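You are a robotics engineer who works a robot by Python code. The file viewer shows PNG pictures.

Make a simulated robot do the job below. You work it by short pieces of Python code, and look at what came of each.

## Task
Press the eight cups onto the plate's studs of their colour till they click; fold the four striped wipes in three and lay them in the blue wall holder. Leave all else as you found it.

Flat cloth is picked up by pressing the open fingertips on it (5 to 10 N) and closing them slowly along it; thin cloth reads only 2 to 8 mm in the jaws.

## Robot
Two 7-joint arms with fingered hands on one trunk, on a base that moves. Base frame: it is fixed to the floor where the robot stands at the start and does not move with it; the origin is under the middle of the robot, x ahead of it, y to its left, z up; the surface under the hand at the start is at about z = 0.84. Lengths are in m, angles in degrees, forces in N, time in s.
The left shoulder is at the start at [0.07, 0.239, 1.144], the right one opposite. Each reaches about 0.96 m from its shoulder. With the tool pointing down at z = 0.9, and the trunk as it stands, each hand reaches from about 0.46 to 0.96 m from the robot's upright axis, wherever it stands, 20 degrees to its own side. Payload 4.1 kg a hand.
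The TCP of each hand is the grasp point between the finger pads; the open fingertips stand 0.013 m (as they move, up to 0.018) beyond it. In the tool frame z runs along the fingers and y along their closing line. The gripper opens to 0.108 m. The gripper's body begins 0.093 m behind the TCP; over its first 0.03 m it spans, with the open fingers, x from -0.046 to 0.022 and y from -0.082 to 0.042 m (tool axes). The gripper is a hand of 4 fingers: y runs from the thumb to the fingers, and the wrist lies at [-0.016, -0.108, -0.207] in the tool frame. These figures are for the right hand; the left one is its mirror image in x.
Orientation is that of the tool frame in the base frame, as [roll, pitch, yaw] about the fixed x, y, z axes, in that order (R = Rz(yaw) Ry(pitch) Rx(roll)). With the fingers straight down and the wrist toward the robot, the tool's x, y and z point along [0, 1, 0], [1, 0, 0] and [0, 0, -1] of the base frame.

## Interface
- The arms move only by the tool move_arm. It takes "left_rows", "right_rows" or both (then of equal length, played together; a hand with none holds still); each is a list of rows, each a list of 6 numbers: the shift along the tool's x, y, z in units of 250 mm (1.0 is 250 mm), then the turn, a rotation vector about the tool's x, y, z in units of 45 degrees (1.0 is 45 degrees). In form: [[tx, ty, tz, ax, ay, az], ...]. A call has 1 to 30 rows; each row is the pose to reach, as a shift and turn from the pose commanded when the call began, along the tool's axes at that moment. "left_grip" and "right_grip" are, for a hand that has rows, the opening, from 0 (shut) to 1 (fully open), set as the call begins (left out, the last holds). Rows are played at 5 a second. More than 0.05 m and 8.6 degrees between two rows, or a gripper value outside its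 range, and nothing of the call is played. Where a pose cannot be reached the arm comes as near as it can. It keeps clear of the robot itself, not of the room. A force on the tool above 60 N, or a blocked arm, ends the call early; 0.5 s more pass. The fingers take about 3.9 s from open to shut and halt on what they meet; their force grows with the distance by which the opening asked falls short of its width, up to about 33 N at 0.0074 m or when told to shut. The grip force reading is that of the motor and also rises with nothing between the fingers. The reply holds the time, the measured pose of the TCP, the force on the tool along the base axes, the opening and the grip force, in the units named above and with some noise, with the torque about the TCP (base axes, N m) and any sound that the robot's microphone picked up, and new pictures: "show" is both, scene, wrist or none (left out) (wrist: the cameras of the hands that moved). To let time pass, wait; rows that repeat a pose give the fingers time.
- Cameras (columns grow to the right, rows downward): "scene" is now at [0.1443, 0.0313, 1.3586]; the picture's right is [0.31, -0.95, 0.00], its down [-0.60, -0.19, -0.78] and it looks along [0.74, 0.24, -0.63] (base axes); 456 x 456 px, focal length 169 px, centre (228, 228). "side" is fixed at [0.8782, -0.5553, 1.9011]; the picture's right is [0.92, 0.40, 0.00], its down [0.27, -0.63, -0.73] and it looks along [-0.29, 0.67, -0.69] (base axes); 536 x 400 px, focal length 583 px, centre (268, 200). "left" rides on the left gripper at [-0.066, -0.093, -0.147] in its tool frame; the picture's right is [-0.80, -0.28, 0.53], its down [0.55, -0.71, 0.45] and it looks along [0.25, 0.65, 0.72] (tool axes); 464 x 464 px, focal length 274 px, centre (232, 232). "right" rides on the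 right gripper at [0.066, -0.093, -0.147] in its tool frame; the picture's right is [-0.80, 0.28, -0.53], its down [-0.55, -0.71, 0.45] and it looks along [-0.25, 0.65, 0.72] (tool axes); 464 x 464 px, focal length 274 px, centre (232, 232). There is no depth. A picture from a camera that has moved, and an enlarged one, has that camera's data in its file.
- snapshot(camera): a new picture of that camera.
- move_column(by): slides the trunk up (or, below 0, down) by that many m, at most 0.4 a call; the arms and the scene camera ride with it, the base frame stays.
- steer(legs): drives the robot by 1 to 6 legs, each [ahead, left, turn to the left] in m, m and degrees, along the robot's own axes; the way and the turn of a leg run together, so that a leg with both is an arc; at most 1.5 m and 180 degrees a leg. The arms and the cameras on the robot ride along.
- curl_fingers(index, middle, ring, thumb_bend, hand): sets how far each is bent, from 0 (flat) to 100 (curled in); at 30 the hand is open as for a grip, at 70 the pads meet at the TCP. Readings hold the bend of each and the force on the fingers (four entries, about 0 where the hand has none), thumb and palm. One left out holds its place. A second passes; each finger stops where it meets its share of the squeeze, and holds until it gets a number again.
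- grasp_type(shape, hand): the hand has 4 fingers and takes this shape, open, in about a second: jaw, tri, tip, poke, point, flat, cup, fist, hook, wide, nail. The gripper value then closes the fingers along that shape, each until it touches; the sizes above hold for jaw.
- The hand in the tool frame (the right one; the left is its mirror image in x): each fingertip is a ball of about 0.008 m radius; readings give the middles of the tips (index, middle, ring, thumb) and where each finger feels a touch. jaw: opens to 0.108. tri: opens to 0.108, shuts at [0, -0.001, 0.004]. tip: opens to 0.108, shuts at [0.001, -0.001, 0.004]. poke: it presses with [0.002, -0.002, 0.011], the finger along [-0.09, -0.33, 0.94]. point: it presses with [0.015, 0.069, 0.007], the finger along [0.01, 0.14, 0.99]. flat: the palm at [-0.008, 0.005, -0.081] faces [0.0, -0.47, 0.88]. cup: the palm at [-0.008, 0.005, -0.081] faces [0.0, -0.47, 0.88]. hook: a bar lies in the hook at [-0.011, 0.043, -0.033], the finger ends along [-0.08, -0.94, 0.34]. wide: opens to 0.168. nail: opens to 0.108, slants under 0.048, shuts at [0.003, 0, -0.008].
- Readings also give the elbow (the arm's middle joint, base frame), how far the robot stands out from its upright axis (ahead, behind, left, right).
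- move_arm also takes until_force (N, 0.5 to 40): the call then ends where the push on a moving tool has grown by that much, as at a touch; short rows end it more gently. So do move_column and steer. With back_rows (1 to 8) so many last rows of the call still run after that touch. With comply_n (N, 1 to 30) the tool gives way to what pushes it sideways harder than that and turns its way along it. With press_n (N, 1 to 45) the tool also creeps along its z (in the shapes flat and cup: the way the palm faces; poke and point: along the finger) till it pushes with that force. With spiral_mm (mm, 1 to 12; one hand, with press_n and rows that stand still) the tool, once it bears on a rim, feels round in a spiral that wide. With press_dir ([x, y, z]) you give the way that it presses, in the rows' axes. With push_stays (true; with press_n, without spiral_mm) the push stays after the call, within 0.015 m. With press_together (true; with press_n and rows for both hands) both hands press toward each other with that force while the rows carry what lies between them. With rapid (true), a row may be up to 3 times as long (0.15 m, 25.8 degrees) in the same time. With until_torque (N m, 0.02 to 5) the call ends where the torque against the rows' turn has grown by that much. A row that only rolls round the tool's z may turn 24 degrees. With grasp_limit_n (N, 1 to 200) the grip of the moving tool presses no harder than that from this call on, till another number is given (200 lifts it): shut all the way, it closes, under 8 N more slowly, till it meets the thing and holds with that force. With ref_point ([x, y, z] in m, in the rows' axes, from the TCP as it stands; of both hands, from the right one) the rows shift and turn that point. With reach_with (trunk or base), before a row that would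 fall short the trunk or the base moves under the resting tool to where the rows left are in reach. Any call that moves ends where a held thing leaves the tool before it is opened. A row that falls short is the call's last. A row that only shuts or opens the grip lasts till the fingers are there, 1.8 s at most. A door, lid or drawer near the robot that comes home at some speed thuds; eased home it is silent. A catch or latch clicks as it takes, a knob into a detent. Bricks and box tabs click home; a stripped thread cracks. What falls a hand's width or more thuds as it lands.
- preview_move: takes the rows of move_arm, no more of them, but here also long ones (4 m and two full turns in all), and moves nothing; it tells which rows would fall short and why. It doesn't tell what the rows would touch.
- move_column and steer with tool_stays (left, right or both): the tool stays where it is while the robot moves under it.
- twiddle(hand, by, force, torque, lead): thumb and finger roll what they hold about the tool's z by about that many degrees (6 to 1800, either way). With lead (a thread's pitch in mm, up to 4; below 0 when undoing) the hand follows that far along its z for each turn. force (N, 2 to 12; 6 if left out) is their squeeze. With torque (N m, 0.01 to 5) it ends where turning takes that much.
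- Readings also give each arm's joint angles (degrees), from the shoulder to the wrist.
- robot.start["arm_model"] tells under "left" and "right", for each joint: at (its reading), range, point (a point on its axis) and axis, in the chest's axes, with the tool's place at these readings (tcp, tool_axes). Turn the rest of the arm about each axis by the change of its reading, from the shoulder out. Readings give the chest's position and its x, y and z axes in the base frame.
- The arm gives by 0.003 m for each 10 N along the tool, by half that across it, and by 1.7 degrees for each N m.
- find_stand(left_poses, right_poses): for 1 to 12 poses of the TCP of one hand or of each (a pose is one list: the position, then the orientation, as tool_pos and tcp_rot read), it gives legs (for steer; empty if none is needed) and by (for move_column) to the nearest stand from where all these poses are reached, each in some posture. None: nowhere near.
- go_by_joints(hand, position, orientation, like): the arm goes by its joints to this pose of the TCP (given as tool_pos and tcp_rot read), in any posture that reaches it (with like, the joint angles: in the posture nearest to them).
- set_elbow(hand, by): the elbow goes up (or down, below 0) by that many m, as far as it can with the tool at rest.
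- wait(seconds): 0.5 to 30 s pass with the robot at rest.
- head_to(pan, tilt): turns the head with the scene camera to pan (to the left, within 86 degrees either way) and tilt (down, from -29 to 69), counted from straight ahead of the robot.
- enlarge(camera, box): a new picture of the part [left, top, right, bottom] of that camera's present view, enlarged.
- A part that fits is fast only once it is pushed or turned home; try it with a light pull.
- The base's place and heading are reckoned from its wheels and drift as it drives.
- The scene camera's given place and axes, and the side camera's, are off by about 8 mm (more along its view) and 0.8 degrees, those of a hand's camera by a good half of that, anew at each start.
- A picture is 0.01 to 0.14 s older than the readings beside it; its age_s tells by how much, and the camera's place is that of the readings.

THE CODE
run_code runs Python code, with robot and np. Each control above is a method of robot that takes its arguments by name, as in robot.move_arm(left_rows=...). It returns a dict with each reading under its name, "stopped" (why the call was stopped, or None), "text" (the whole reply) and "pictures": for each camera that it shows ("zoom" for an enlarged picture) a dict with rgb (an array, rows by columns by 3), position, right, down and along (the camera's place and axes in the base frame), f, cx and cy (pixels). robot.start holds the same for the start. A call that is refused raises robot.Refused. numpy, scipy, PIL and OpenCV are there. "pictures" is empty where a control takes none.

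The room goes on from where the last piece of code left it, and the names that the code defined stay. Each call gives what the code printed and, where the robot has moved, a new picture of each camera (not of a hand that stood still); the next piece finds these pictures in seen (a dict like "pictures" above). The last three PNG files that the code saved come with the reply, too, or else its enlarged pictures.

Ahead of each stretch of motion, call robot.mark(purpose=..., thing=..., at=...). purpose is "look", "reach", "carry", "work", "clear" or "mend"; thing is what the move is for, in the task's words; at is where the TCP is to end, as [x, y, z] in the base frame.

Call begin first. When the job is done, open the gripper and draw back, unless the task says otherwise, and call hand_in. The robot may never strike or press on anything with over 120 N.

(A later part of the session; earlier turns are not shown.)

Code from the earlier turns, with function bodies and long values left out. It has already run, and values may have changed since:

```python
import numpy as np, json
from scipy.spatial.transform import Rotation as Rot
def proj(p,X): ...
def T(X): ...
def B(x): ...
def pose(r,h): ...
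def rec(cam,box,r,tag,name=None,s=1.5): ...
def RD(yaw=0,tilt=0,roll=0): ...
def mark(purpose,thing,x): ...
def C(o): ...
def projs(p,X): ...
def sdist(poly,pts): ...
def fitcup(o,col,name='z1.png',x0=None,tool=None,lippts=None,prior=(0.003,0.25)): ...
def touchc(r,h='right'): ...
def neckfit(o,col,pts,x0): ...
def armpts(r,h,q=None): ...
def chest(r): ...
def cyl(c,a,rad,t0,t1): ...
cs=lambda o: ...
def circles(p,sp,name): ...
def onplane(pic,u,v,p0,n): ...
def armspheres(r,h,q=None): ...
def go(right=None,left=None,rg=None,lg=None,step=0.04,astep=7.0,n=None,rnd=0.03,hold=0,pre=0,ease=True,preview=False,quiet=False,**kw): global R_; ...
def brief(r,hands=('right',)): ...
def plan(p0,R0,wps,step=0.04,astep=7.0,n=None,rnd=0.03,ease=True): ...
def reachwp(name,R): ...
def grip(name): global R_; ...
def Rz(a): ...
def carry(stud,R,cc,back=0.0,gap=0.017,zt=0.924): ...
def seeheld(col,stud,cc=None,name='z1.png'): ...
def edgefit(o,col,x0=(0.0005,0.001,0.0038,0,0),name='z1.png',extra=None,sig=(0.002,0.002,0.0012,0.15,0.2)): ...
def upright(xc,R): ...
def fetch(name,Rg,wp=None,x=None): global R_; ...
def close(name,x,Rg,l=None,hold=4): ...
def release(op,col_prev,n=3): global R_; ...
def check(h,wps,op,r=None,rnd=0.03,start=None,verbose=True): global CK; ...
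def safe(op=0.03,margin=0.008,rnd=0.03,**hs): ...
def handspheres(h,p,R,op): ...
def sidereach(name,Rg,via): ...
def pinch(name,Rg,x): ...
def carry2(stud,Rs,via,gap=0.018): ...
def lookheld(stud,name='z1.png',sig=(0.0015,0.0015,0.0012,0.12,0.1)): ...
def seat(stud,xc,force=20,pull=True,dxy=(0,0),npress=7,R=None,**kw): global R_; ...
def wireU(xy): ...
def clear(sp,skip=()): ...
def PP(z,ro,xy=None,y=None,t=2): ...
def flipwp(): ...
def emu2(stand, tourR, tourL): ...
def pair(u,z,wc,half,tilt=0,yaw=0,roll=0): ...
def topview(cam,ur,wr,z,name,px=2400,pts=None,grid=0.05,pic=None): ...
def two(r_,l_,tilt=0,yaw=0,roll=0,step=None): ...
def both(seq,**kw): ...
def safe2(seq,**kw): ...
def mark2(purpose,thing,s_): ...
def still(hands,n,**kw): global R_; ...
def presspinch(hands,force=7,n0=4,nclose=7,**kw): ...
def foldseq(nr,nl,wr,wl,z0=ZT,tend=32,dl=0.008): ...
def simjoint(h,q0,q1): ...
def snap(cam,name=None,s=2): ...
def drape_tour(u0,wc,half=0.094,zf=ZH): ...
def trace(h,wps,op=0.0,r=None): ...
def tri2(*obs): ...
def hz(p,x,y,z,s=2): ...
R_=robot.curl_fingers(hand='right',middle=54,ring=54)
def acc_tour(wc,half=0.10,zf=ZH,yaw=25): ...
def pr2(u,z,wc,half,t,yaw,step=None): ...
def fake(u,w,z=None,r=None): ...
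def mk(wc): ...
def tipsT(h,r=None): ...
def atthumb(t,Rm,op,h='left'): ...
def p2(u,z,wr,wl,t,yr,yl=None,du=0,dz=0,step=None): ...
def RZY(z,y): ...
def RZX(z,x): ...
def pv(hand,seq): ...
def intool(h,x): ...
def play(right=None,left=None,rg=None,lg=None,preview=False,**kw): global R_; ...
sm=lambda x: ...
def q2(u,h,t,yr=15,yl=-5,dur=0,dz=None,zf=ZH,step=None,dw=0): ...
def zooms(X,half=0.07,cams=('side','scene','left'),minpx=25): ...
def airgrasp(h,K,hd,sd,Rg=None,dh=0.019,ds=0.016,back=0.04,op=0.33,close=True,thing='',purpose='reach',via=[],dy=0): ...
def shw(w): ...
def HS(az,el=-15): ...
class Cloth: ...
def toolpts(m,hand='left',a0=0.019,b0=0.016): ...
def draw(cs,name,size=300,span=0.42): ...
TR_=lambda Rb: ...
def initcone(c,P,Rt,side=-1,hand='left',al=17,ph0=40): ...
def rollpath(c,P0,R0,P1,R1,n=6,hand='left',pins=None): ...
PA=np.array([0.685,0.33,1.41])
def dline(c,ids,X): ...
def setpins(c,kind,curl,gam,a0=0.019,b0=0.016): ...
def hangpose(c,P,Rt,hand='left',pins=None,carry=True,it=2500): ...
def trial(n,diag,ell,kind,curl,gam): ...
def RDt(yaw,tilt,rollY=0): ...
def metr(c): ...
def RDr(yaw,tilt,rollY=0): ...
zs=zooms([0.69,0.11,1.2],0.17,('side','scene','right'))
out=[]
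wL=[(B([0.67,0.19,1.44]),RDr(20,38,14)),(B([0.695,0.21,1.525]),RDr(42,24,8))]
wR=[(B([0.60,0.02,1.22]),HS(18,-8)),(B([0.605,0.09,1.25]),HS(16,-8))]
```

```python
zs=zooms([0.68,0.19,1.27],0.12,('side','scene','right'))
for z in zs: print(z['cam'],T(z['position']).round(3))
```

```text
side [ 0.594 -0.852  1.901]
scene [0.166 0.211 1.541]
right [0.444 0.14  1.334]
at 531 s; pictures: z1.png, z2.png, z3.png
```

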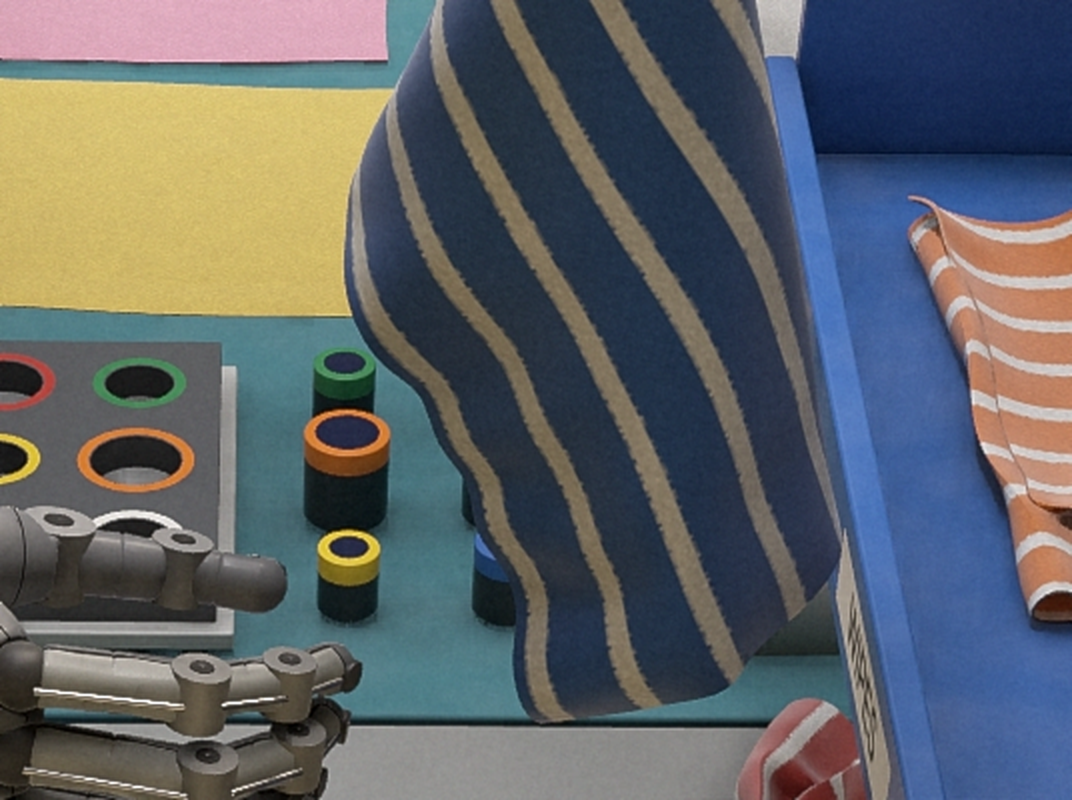

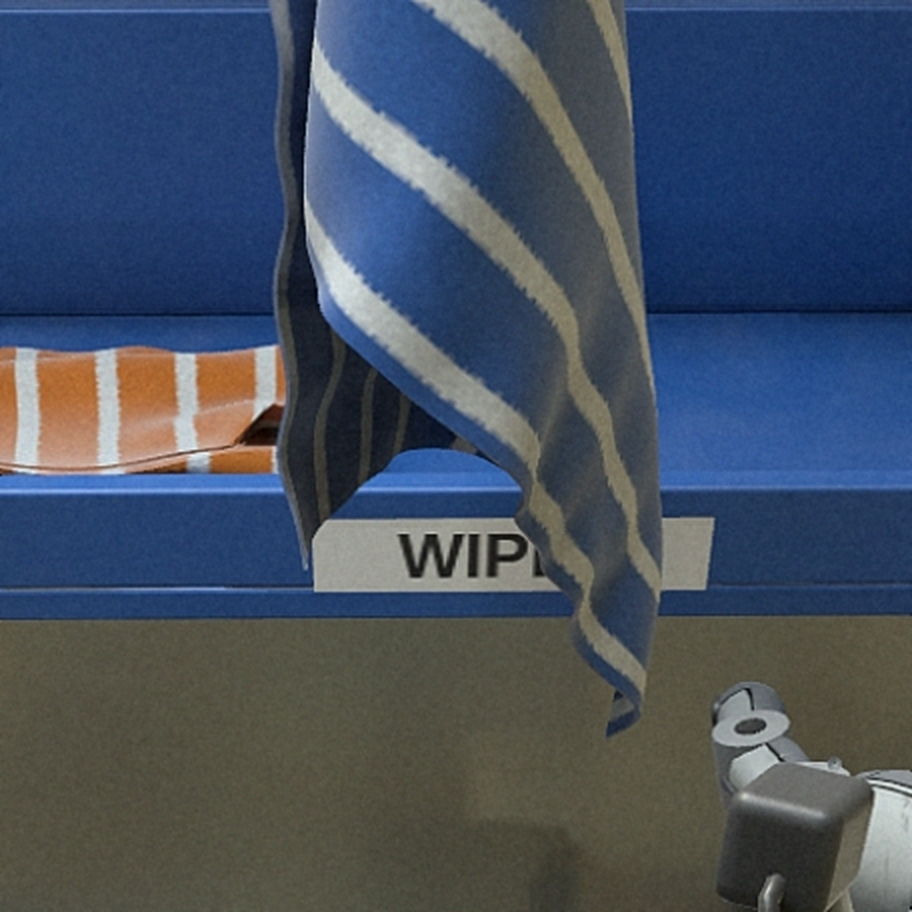

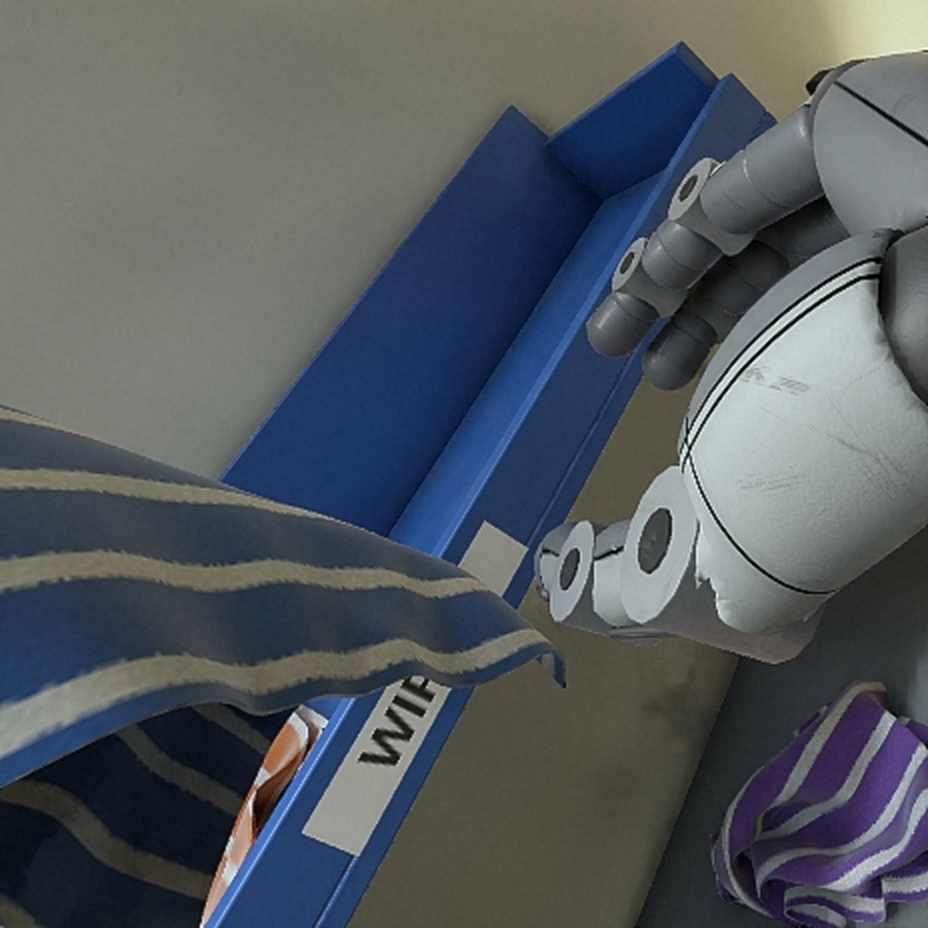

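```python
sd_,sc_,rc_=zs
PL=T(pose(R_,'left')[0])
def alongray(pic,x,y,us,ref,others=()):
    o=T(C(pic)['position']); a=hz(pic,x,y,o[2]-1.0); d=a-o
    for u in us:
        X=o+d*(u-o[0])/d[0]; print(u,X.round(3),np.linalg.norm(X-ref).round(3),[ (np.round(proj(C(q),B(X)))*2).tolist() for q in others])
alongray(sc_,305,570,(0.62,0.64,0.66,0.68,0.70,0.72),PL,(sd_,rc_))
print('D',tri2((sc_,608,738,2),(rc_,565,688,2)))
print('far hem pt',tri2((sc_,430,449,2),(rc_,230,850,2)))
print('roll',tri2((sc_,430,410,2),(sd_,346,260,2)))
```

```text
0.62 [0.62  0.229 1.275] 0.262 [[340.0, 320.0], [60.0, 1076.0]]
0.64 [0.64  0.23  1.263] 0.269 [[404.0, 352.0], [126.0, 1022.0]]
0.66 [0.66  0.231 1.251] 0.277 [[468.0, 384.0], [176.0, 982.0]]
0.68 [0.68  0.232 1.24 ] 0.287 [[530.0, 416.0], [216.0, 950.0]]
0.7 [0.7   0.232 1.228] 0.299 [[590.0, 448.0], [246.0, 924.0]]
0.72 [0.72  0.233 1.216] 0.311 [[652.0, 480.0], [272.0, 902.0]]
D (array([0.693, 0.143, 1.174]), [0.0012, 0.0012])
far hem pt (array([0.674, 0.203, 1.264]), [0.0129, 0.0129])
roll (array([0.621, 0.199, 1.313]), [0.0012, 0.0012])
at 531 s; pictures: none, as the robot has not moved
```

```python
Rg=HS(11,-3)
G=airgrasp('right',[0.672,0.231,1.245],[0,0,1],[0.98,-0.15,0],Rg=Rg,dh=0.02,ds=0.022,back=0.085,op=0.36,close=False,thing='blue wipe',via=[(B([0.597,0.17,1.255]),HS(13,-5))])
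snap('scene','z2.png',2)
rec('side',[250,20,370,130],R_,'s','z3.png',2)
```

```text
right arm (0.1254, 'table', [0.6, 0.129, 1.252]) hand (0.0899, 'holder lip', [0.69, 0.227, 1.265]) ikerr 0.0 q [ 40.  -5. -44.  95. -60. -94. 147.]
t=534.0 stopped=None
 right: T=[0.6912 0.2256 1.2654] y=[ 0.187 -0.982 -0.002] z=[ 0.981  0.187 -0.052] F=[ 1.5 -3.1  2. ] open=0.0384 gf=0.1 ff=[0.0, 0.0, 0.0, 0.1, 0.0, 0.0] q=[ 43.  -2. -47.  96. -57. -99. 150.]
at 536 s; pictures: scene, right, side, z1.png, z2.png, z3.png
```

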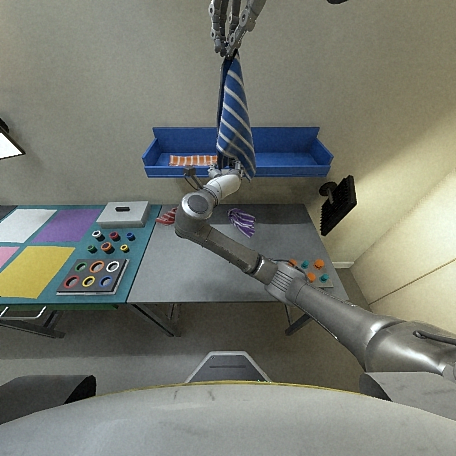

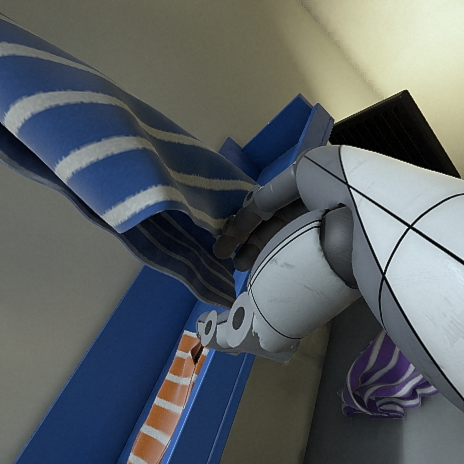

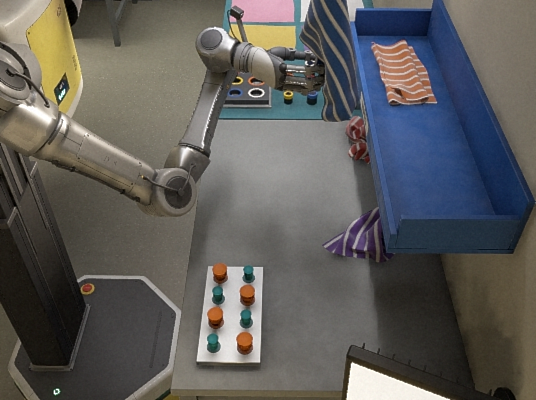

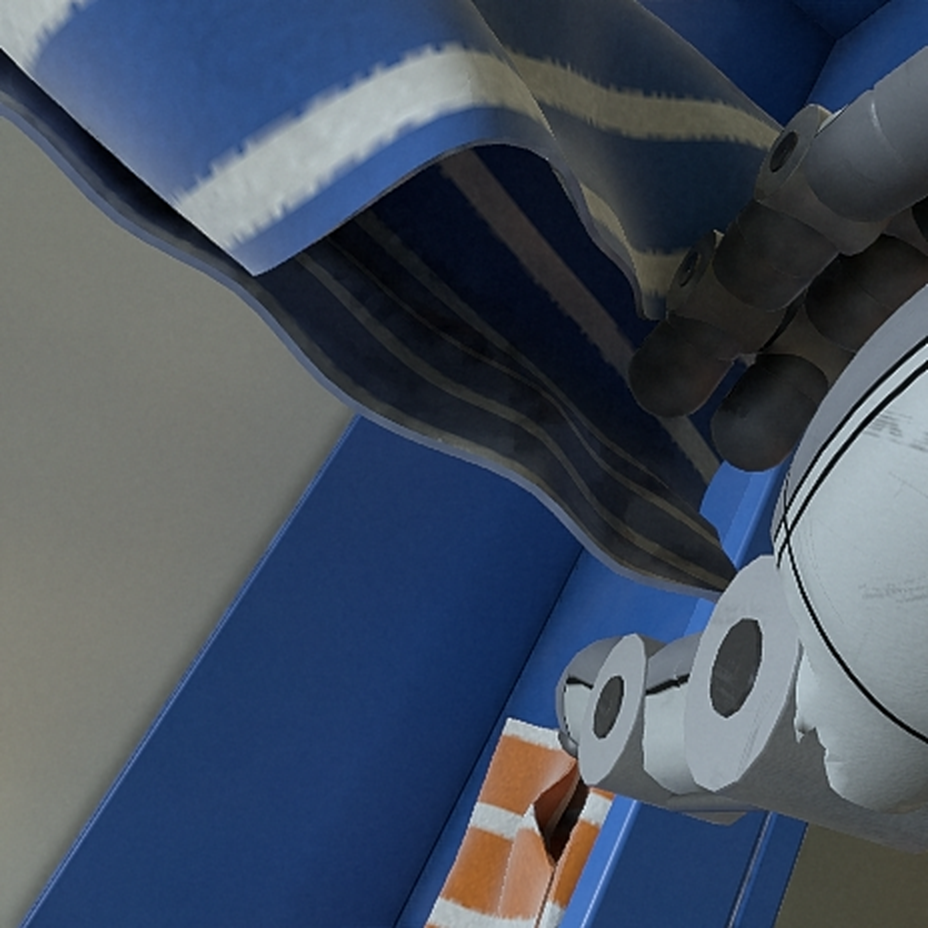

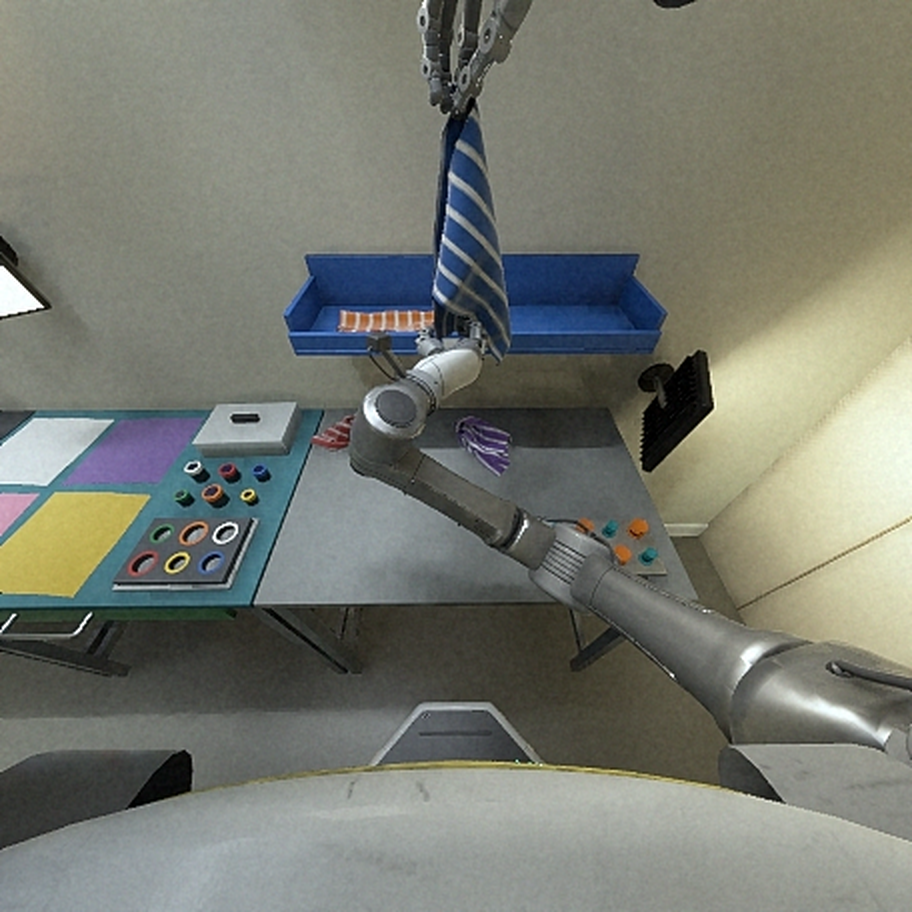

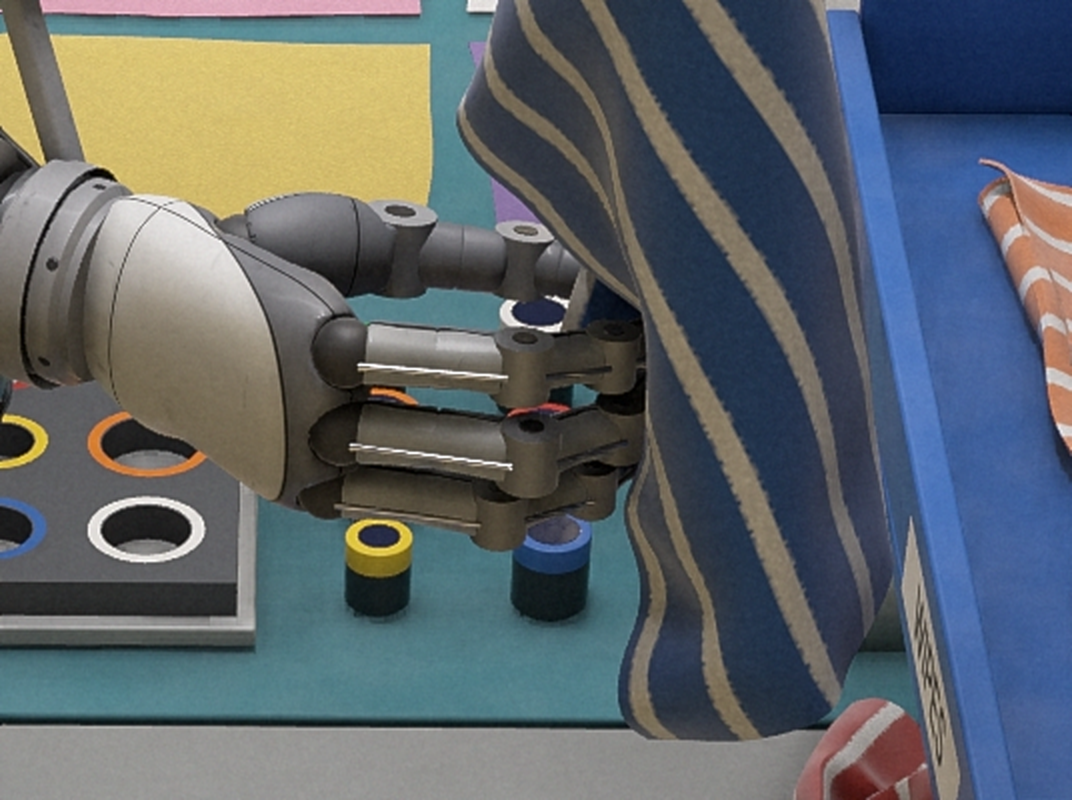

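```python
rc_=rec('right',[0,60,280,340],R_,'r','z1.png',2)
sc_=rec('scene',[195,95,275,175],R_,'s','z2.png',2)
sd_=rec('side',[270,0,380,110],R_,'s','z3.png',2)
print(T(rc_['position']))
```

```text
[0.5313 0.2885 1.3382]
at 536 s; pictures: z1.png, z2.png, z3.png
```

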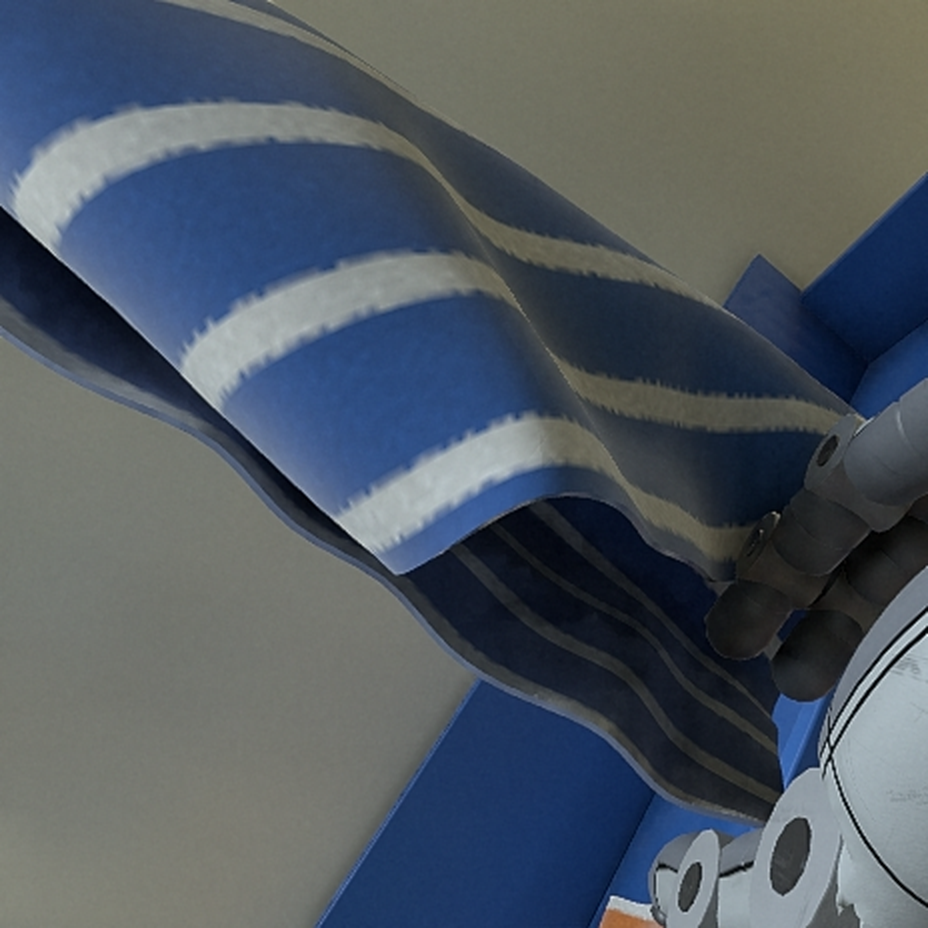

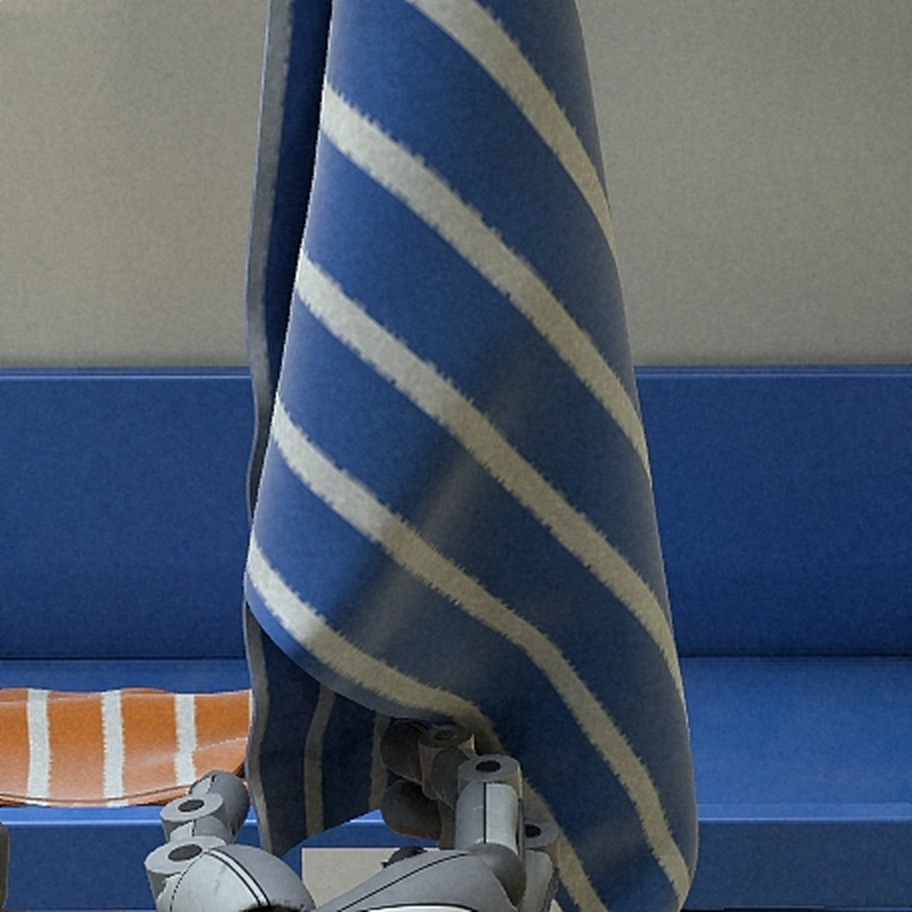

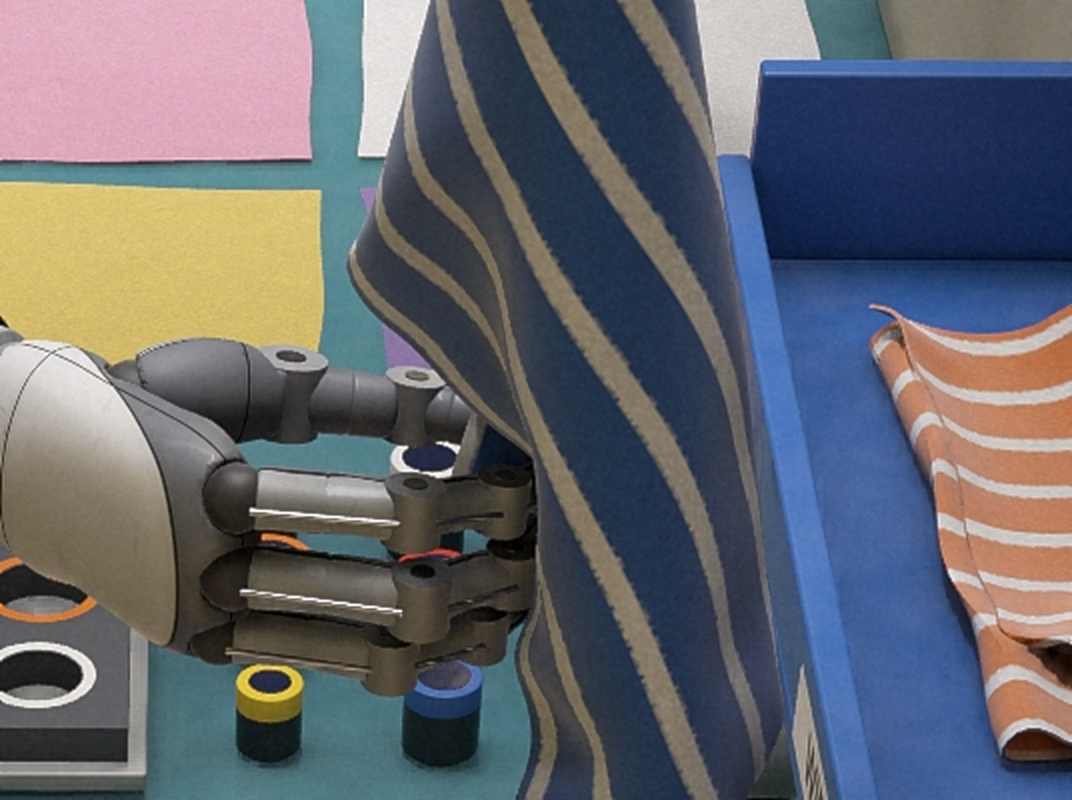

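```python
print('corner',tri2((rc_,400,573,2),(sc_,246,600,2)))
print('nose',tri2((rc_,570,493,2),(sc_,300,664,2),(sd_,349,262,2)))
print('stripe2 end',tri2((rc_,200,385,2),(sc_,273,415,2)))
print('stripe3 end',tri2((rc_,35,228,2),(sc_,298,272,2)))
alongray(rc_,400,573,(0.62,0.63,0.64,0.65,0.66,0.67),PL,(sc_,sd_))
print('side edge',tri2((rc_,480,682,2),(sc_,252,690,2)),tri2((rc_,215,437,2),(sc_,254,420,2)))
print('S',tri2((sc_,272,856,2),(sd_,445,492,2)))
print(tipsT('right'))
```

```text
corner (array([0.659, 0.242, 1.335]), [0.001, 0.001])
nose (array([0.642, 0.228, 1.327]), [0.0027, 0.0008, 0.0035])
stripe2 end (array([0.67 , 0.233, 1.373]), [0.0008, 0.0008])
stripe3 end (array([0.673, 0.226, 1.402]), [0.0008, 0.0008])
0.62 [0.62  0.256 1.335] 0.209 [[176.0, 668.0], [264.0, 196.0]]
0.63 [0.63  0.253 1.335] 0.205 [[194.0, 648.0], [300.0, 202.0]]
0.64 [0.64  0.249 1.336] 0.201 [[210.0, 628.0], [336.0, 208.0]]
0.65 [0.65  0.246 1.336] 0.198 [[226.0, 610.0], [372.0, 214.0]]
0.66 [0.66  0.242 1.336] 0.196 [[240.0, 594.0], [408.0, 220.0]]
0.67 [0.67  0.239 1.336] 0.193 [[256.0, 576.0], [444.0, 226.0]]
side edge (array([0.663, 0.244, 1.314]), [0.0054, 0.0054]) (array([0.676, 0.236, 1.369]), [0.002, 0.002])
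S (array([0.675, 0.237, 1.254]), [0.0014, 0.0014])
[[0.7006 0.1993 1.2725]
 [0.6992 0.1994 1.2549]
 [0.6943 0.1974 1.2374]
 [0.689  0.2543 1.263 ]]
at 536 s; pictures: none, as the robot has not moved
```

```python
mark('reach','blue wipe',[0.694,0.229,1.272])
go(right=[(B([0.694,0.229,1.272]),Rg)],n=2,rg=0.0,hold=2,ease=False)
rec('right',[64,160,284,380],R_,'l1','z1.png',2)
print(R_['right_opening'])
```

```text
t=536.9 stopped=None
 right: T=[0.6933 0.2292 1.2716] y=[ 0.186 -0.983  0.   ] z=[ 0.981  0.185 -0.052] F=[ 2.9 -2.7  0.8] open=0.0068 gf=0.1 ff=[0.0, 0.0, 0.0, 0.1, 0.0, 0.0] q=[  44.   -1.  -48.   96.  -55. -100.  150.]
  [right_mean force]: [3.54, -1.51, 0.82]
0.0068
at 538 s; pictures: scene, right, side, z1.png
```

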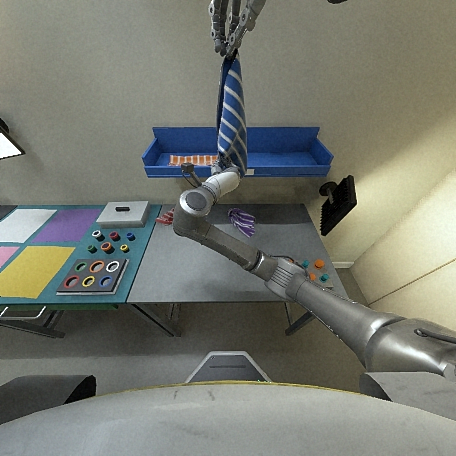

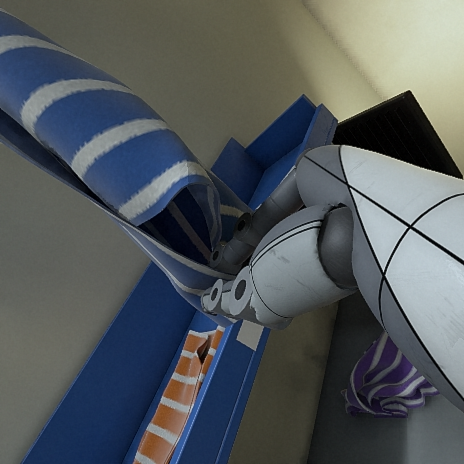

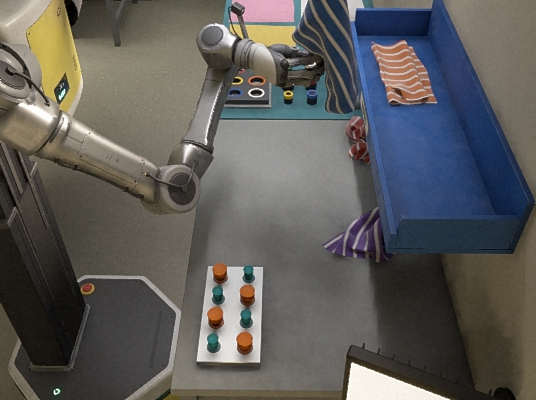

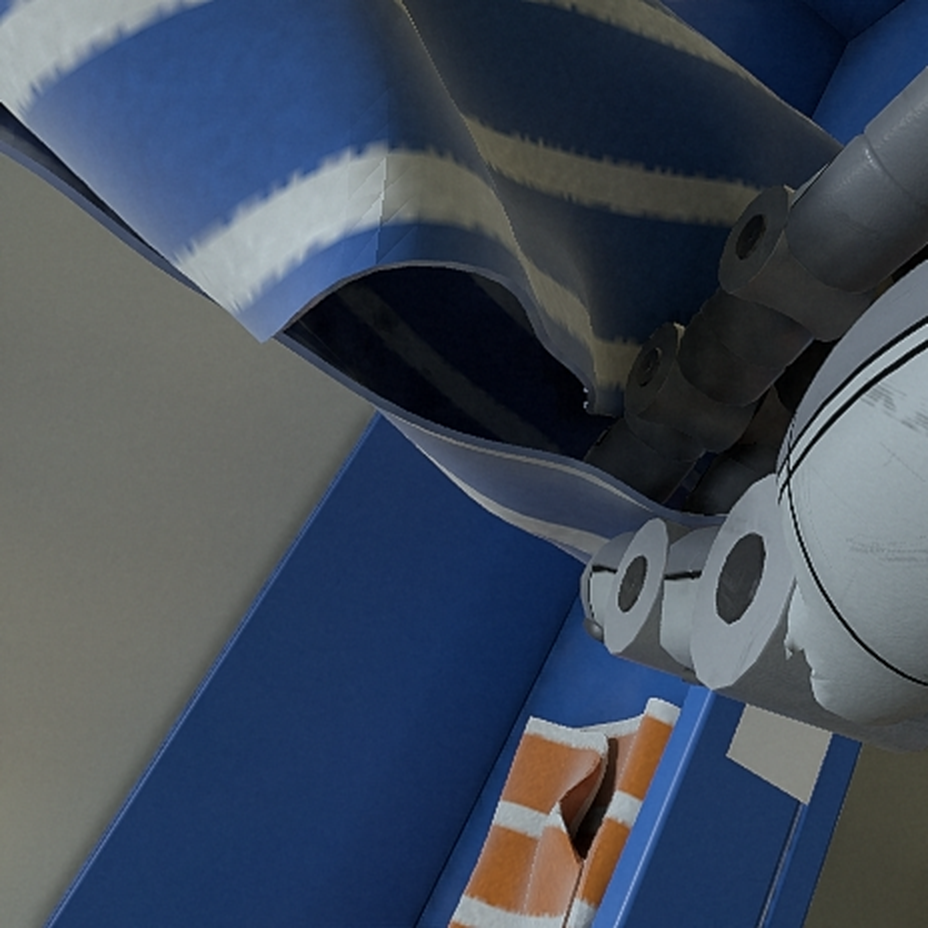

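```python
still(['right'],1)
Rm=Rg@Rot.from_rotvec(0.5*Rot.from_matrix(Rg.T@RD(5,12)).as_rotvec()).as_matrix()
wR=[(B([0.68,0.125,1.35]),Rm),(B([0.66,0.085,1.46]),RD(5,12))]
wL=[(B([0.685,0.29,1.50]),RD(15,24)),(B([0.67,0.31,1.41]),RD(-10,28))]
if R_['right_grip_force']>8 and safe(op=0.0,right=wR,left=wL):
    mark('work','blue wipe',[0.66,0.085,1.46]); go(right=wR,left=wL,astep=7.5,step=0.035)
snap('scene','z1.png',2)
```

```text
t=540.5 stopped=None
 right: T=[0.6933 0.229  1.2717] y=[ 0.186 -0.983 -0.002] z=[ 0.981  0.185 -0.051] F=[ 2.6 -2.8  1.9] open=0.0 gf=14.7 ff=[0.0, 0.2, 0.0, 0.0, 0.0, 0.1] q=[  44.   -1.  -48.   96.  -55. -100.  150.]
  [right_mean force]: [3.64, -1.62, 1.78]
right arm (0.1327, 'cups', [0.692, 0.218, 1.28]) hand (0.098, 'holder lip', [0.692, 0.218, 1.28]) ikerr 0.0 q [  83.   44.  -30.  114.   57. -113.   61.]
left arm (0.3816, 'holder lip', [0.67, 0.31, 1.41]) hand (0.2214, 'holder lip', [0.67, 0.31, 1.41]) ikerr 0.0 q [ 125.   68. -109.  129.   44.  -56.  101.]
t=544.6 stopped=None
 right: T=[0.6614 0.0867 1.4605] y=[0.974 0.089 0.208] z=[ 0.207  0.015 -0.978] F=[ 2.2  0.1 -0.8] open=0.0 gf=14.3 ff=[0.1, 0.0, 0.0, 0.1, 0.0, 0.0] q=[  85.   46.  -32.  115.   59. -111.   62.]
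 left: T=[0.6696 0.3101 1.4105] y=[ 0.87  -0.149  0.469] z=[ 0.463 -0.079 -0.883] F=[-2.5  1.4  1.1] open=0.0 gf=15.1 ff=[0.0, 0.0, 0.0, 0.0, 0.0, 0.0] q=[ 127.   68. -110.  130.   44.  -57.  102.]
at 545 s; pictures: scene, right, left, side, z1.png
```

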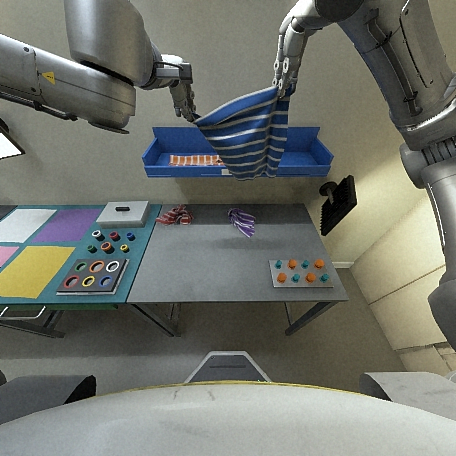

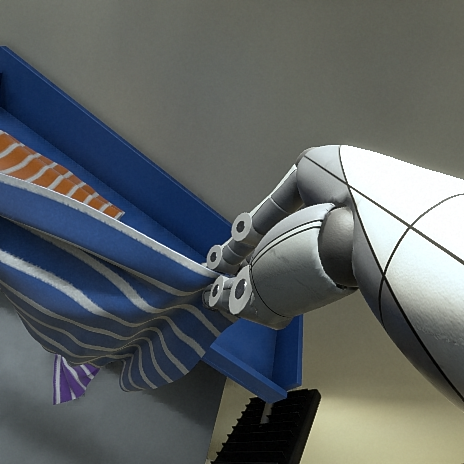

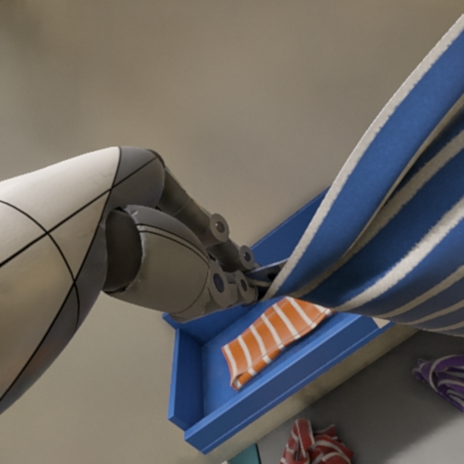

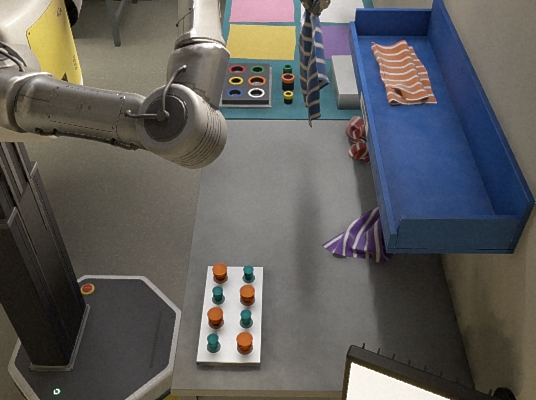

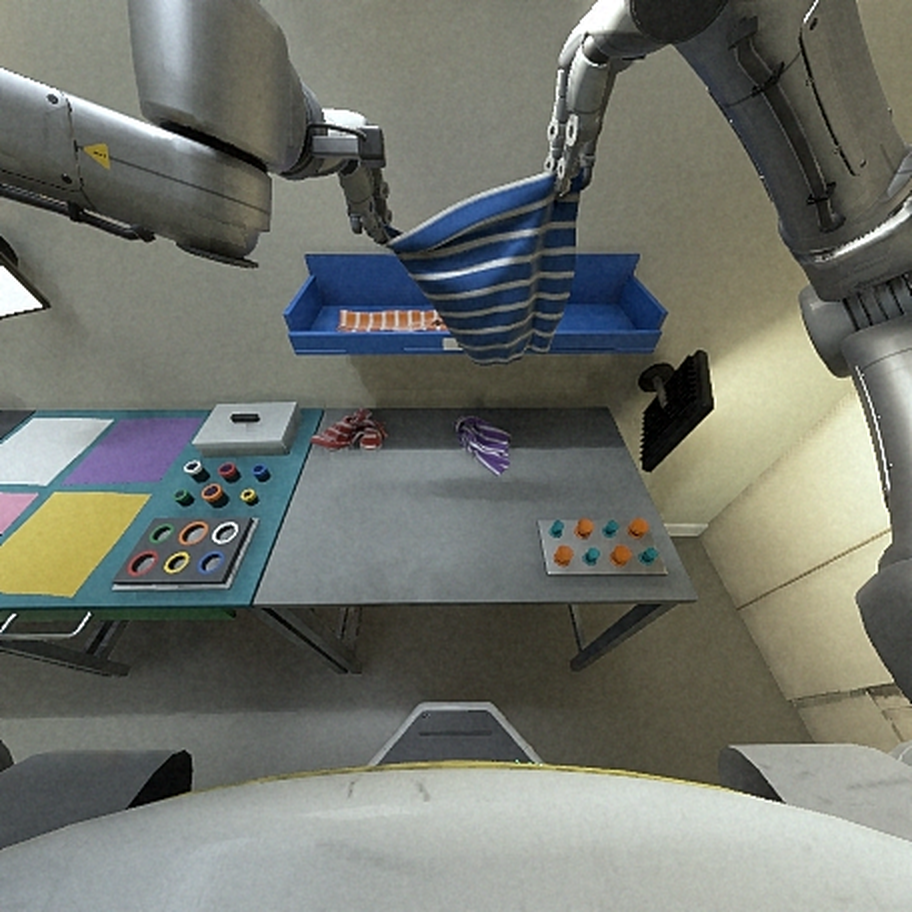

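```python
RLg=RZY([0.33,-0.88,0.35],[0.94,0.35,0])
Rm=RD(-10,28)@Rot.from_rotvec(0.5*Rot.from_matrix(RD(-10,28).T@RLg).as_rotvec()).as_matrix()
wR=[(B([0.66,0.10,1.48]),RD(10,10)),(B([0.665,0.14,1.555]),RD(18,8))]
wL=[(B([0.66,0.335,1.31]),Rm),(B([0.64,0.27,1.19]),RLg)]
if safe(op=0.036,right=wR,left=wL):
    mark('reach','blue wipe',[0.64,0.27,1.19]); go(right=wR,left=wL,astep=7.5,step=0.035,lg=0.34,pre=4)
```

```text
right arm (0.2936, 'holder R', [0.661, 0.097, 1.476]) hand (0.2715, 'wall', [0.665, 0.14, 1.555]) ikerr 0.0 q [  98.   39.  -31.   95.   68. -109.   48.]
left arm (0.1085, 'table', [0.64, 0.27, 1.19]) hand (0.095, 'holder lip', [0.648, 0.297, 1.241]) ikerr 0.0 q [ 10.  16. -25. 106. -45.  -2. 166.]
t=553.8 stopped=None
 right: T=[0.6655 0.1395 1.5548] y=[0.942 0.306 0.139] z=[ 0.133  0.041 -0.99 ] F=[-0.9 -2.   0.5] open=0.0 gf=15.1 ff=[0.0, 0.1, 0.0, 0.1, 0.0, 0.1] q=[104.  48. -42.  97.  78. -99.  52.]
 left: T=[0.64   0.269  1.1901] y=[0.937 0.351 0.002] z=[ 0.328 -0.879  0.347] F=[ 1.4  2.6 -2.5] open=0.0368 gf=0.1 ff=[0.1, 0.0, 0.1, 0.0, 0.1, 0.0] q=[  9.  16. -26. 108. -35.  -4. 156.]
at 554 s; pictures: scene, right, left, side
```

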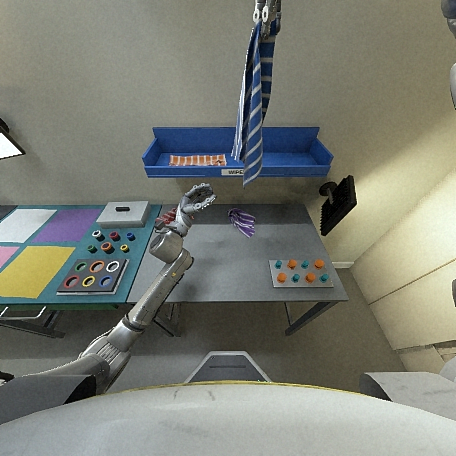

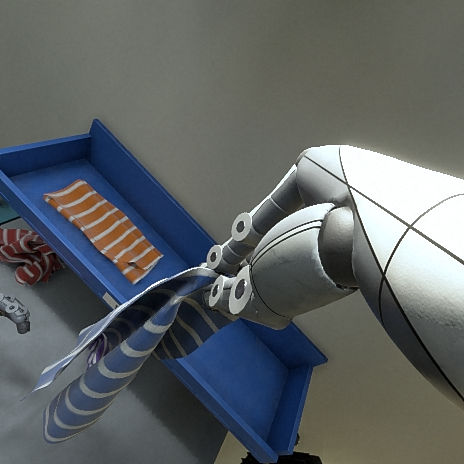

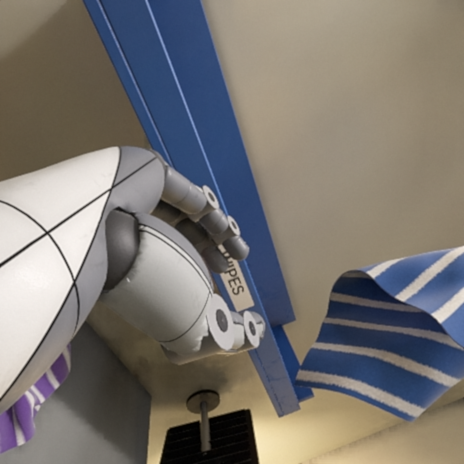

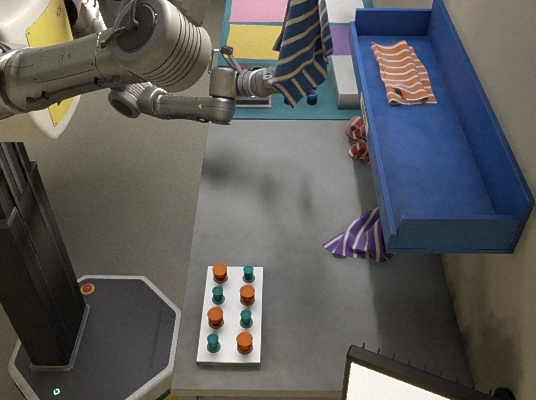

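```python
zs=zooms([0.66,0.15,1.31],0.17,('side','scene','left'))
for z in zs: print(z['cam'],T(z['position']).round(3))
```

```text
side [ 0.594 -0.852  1.901]
scene [0.166 0.212 1.542]
left [0.496 0.387 1.201]
at 557 s; pictures: z1.png, z2.png, z3.png
```

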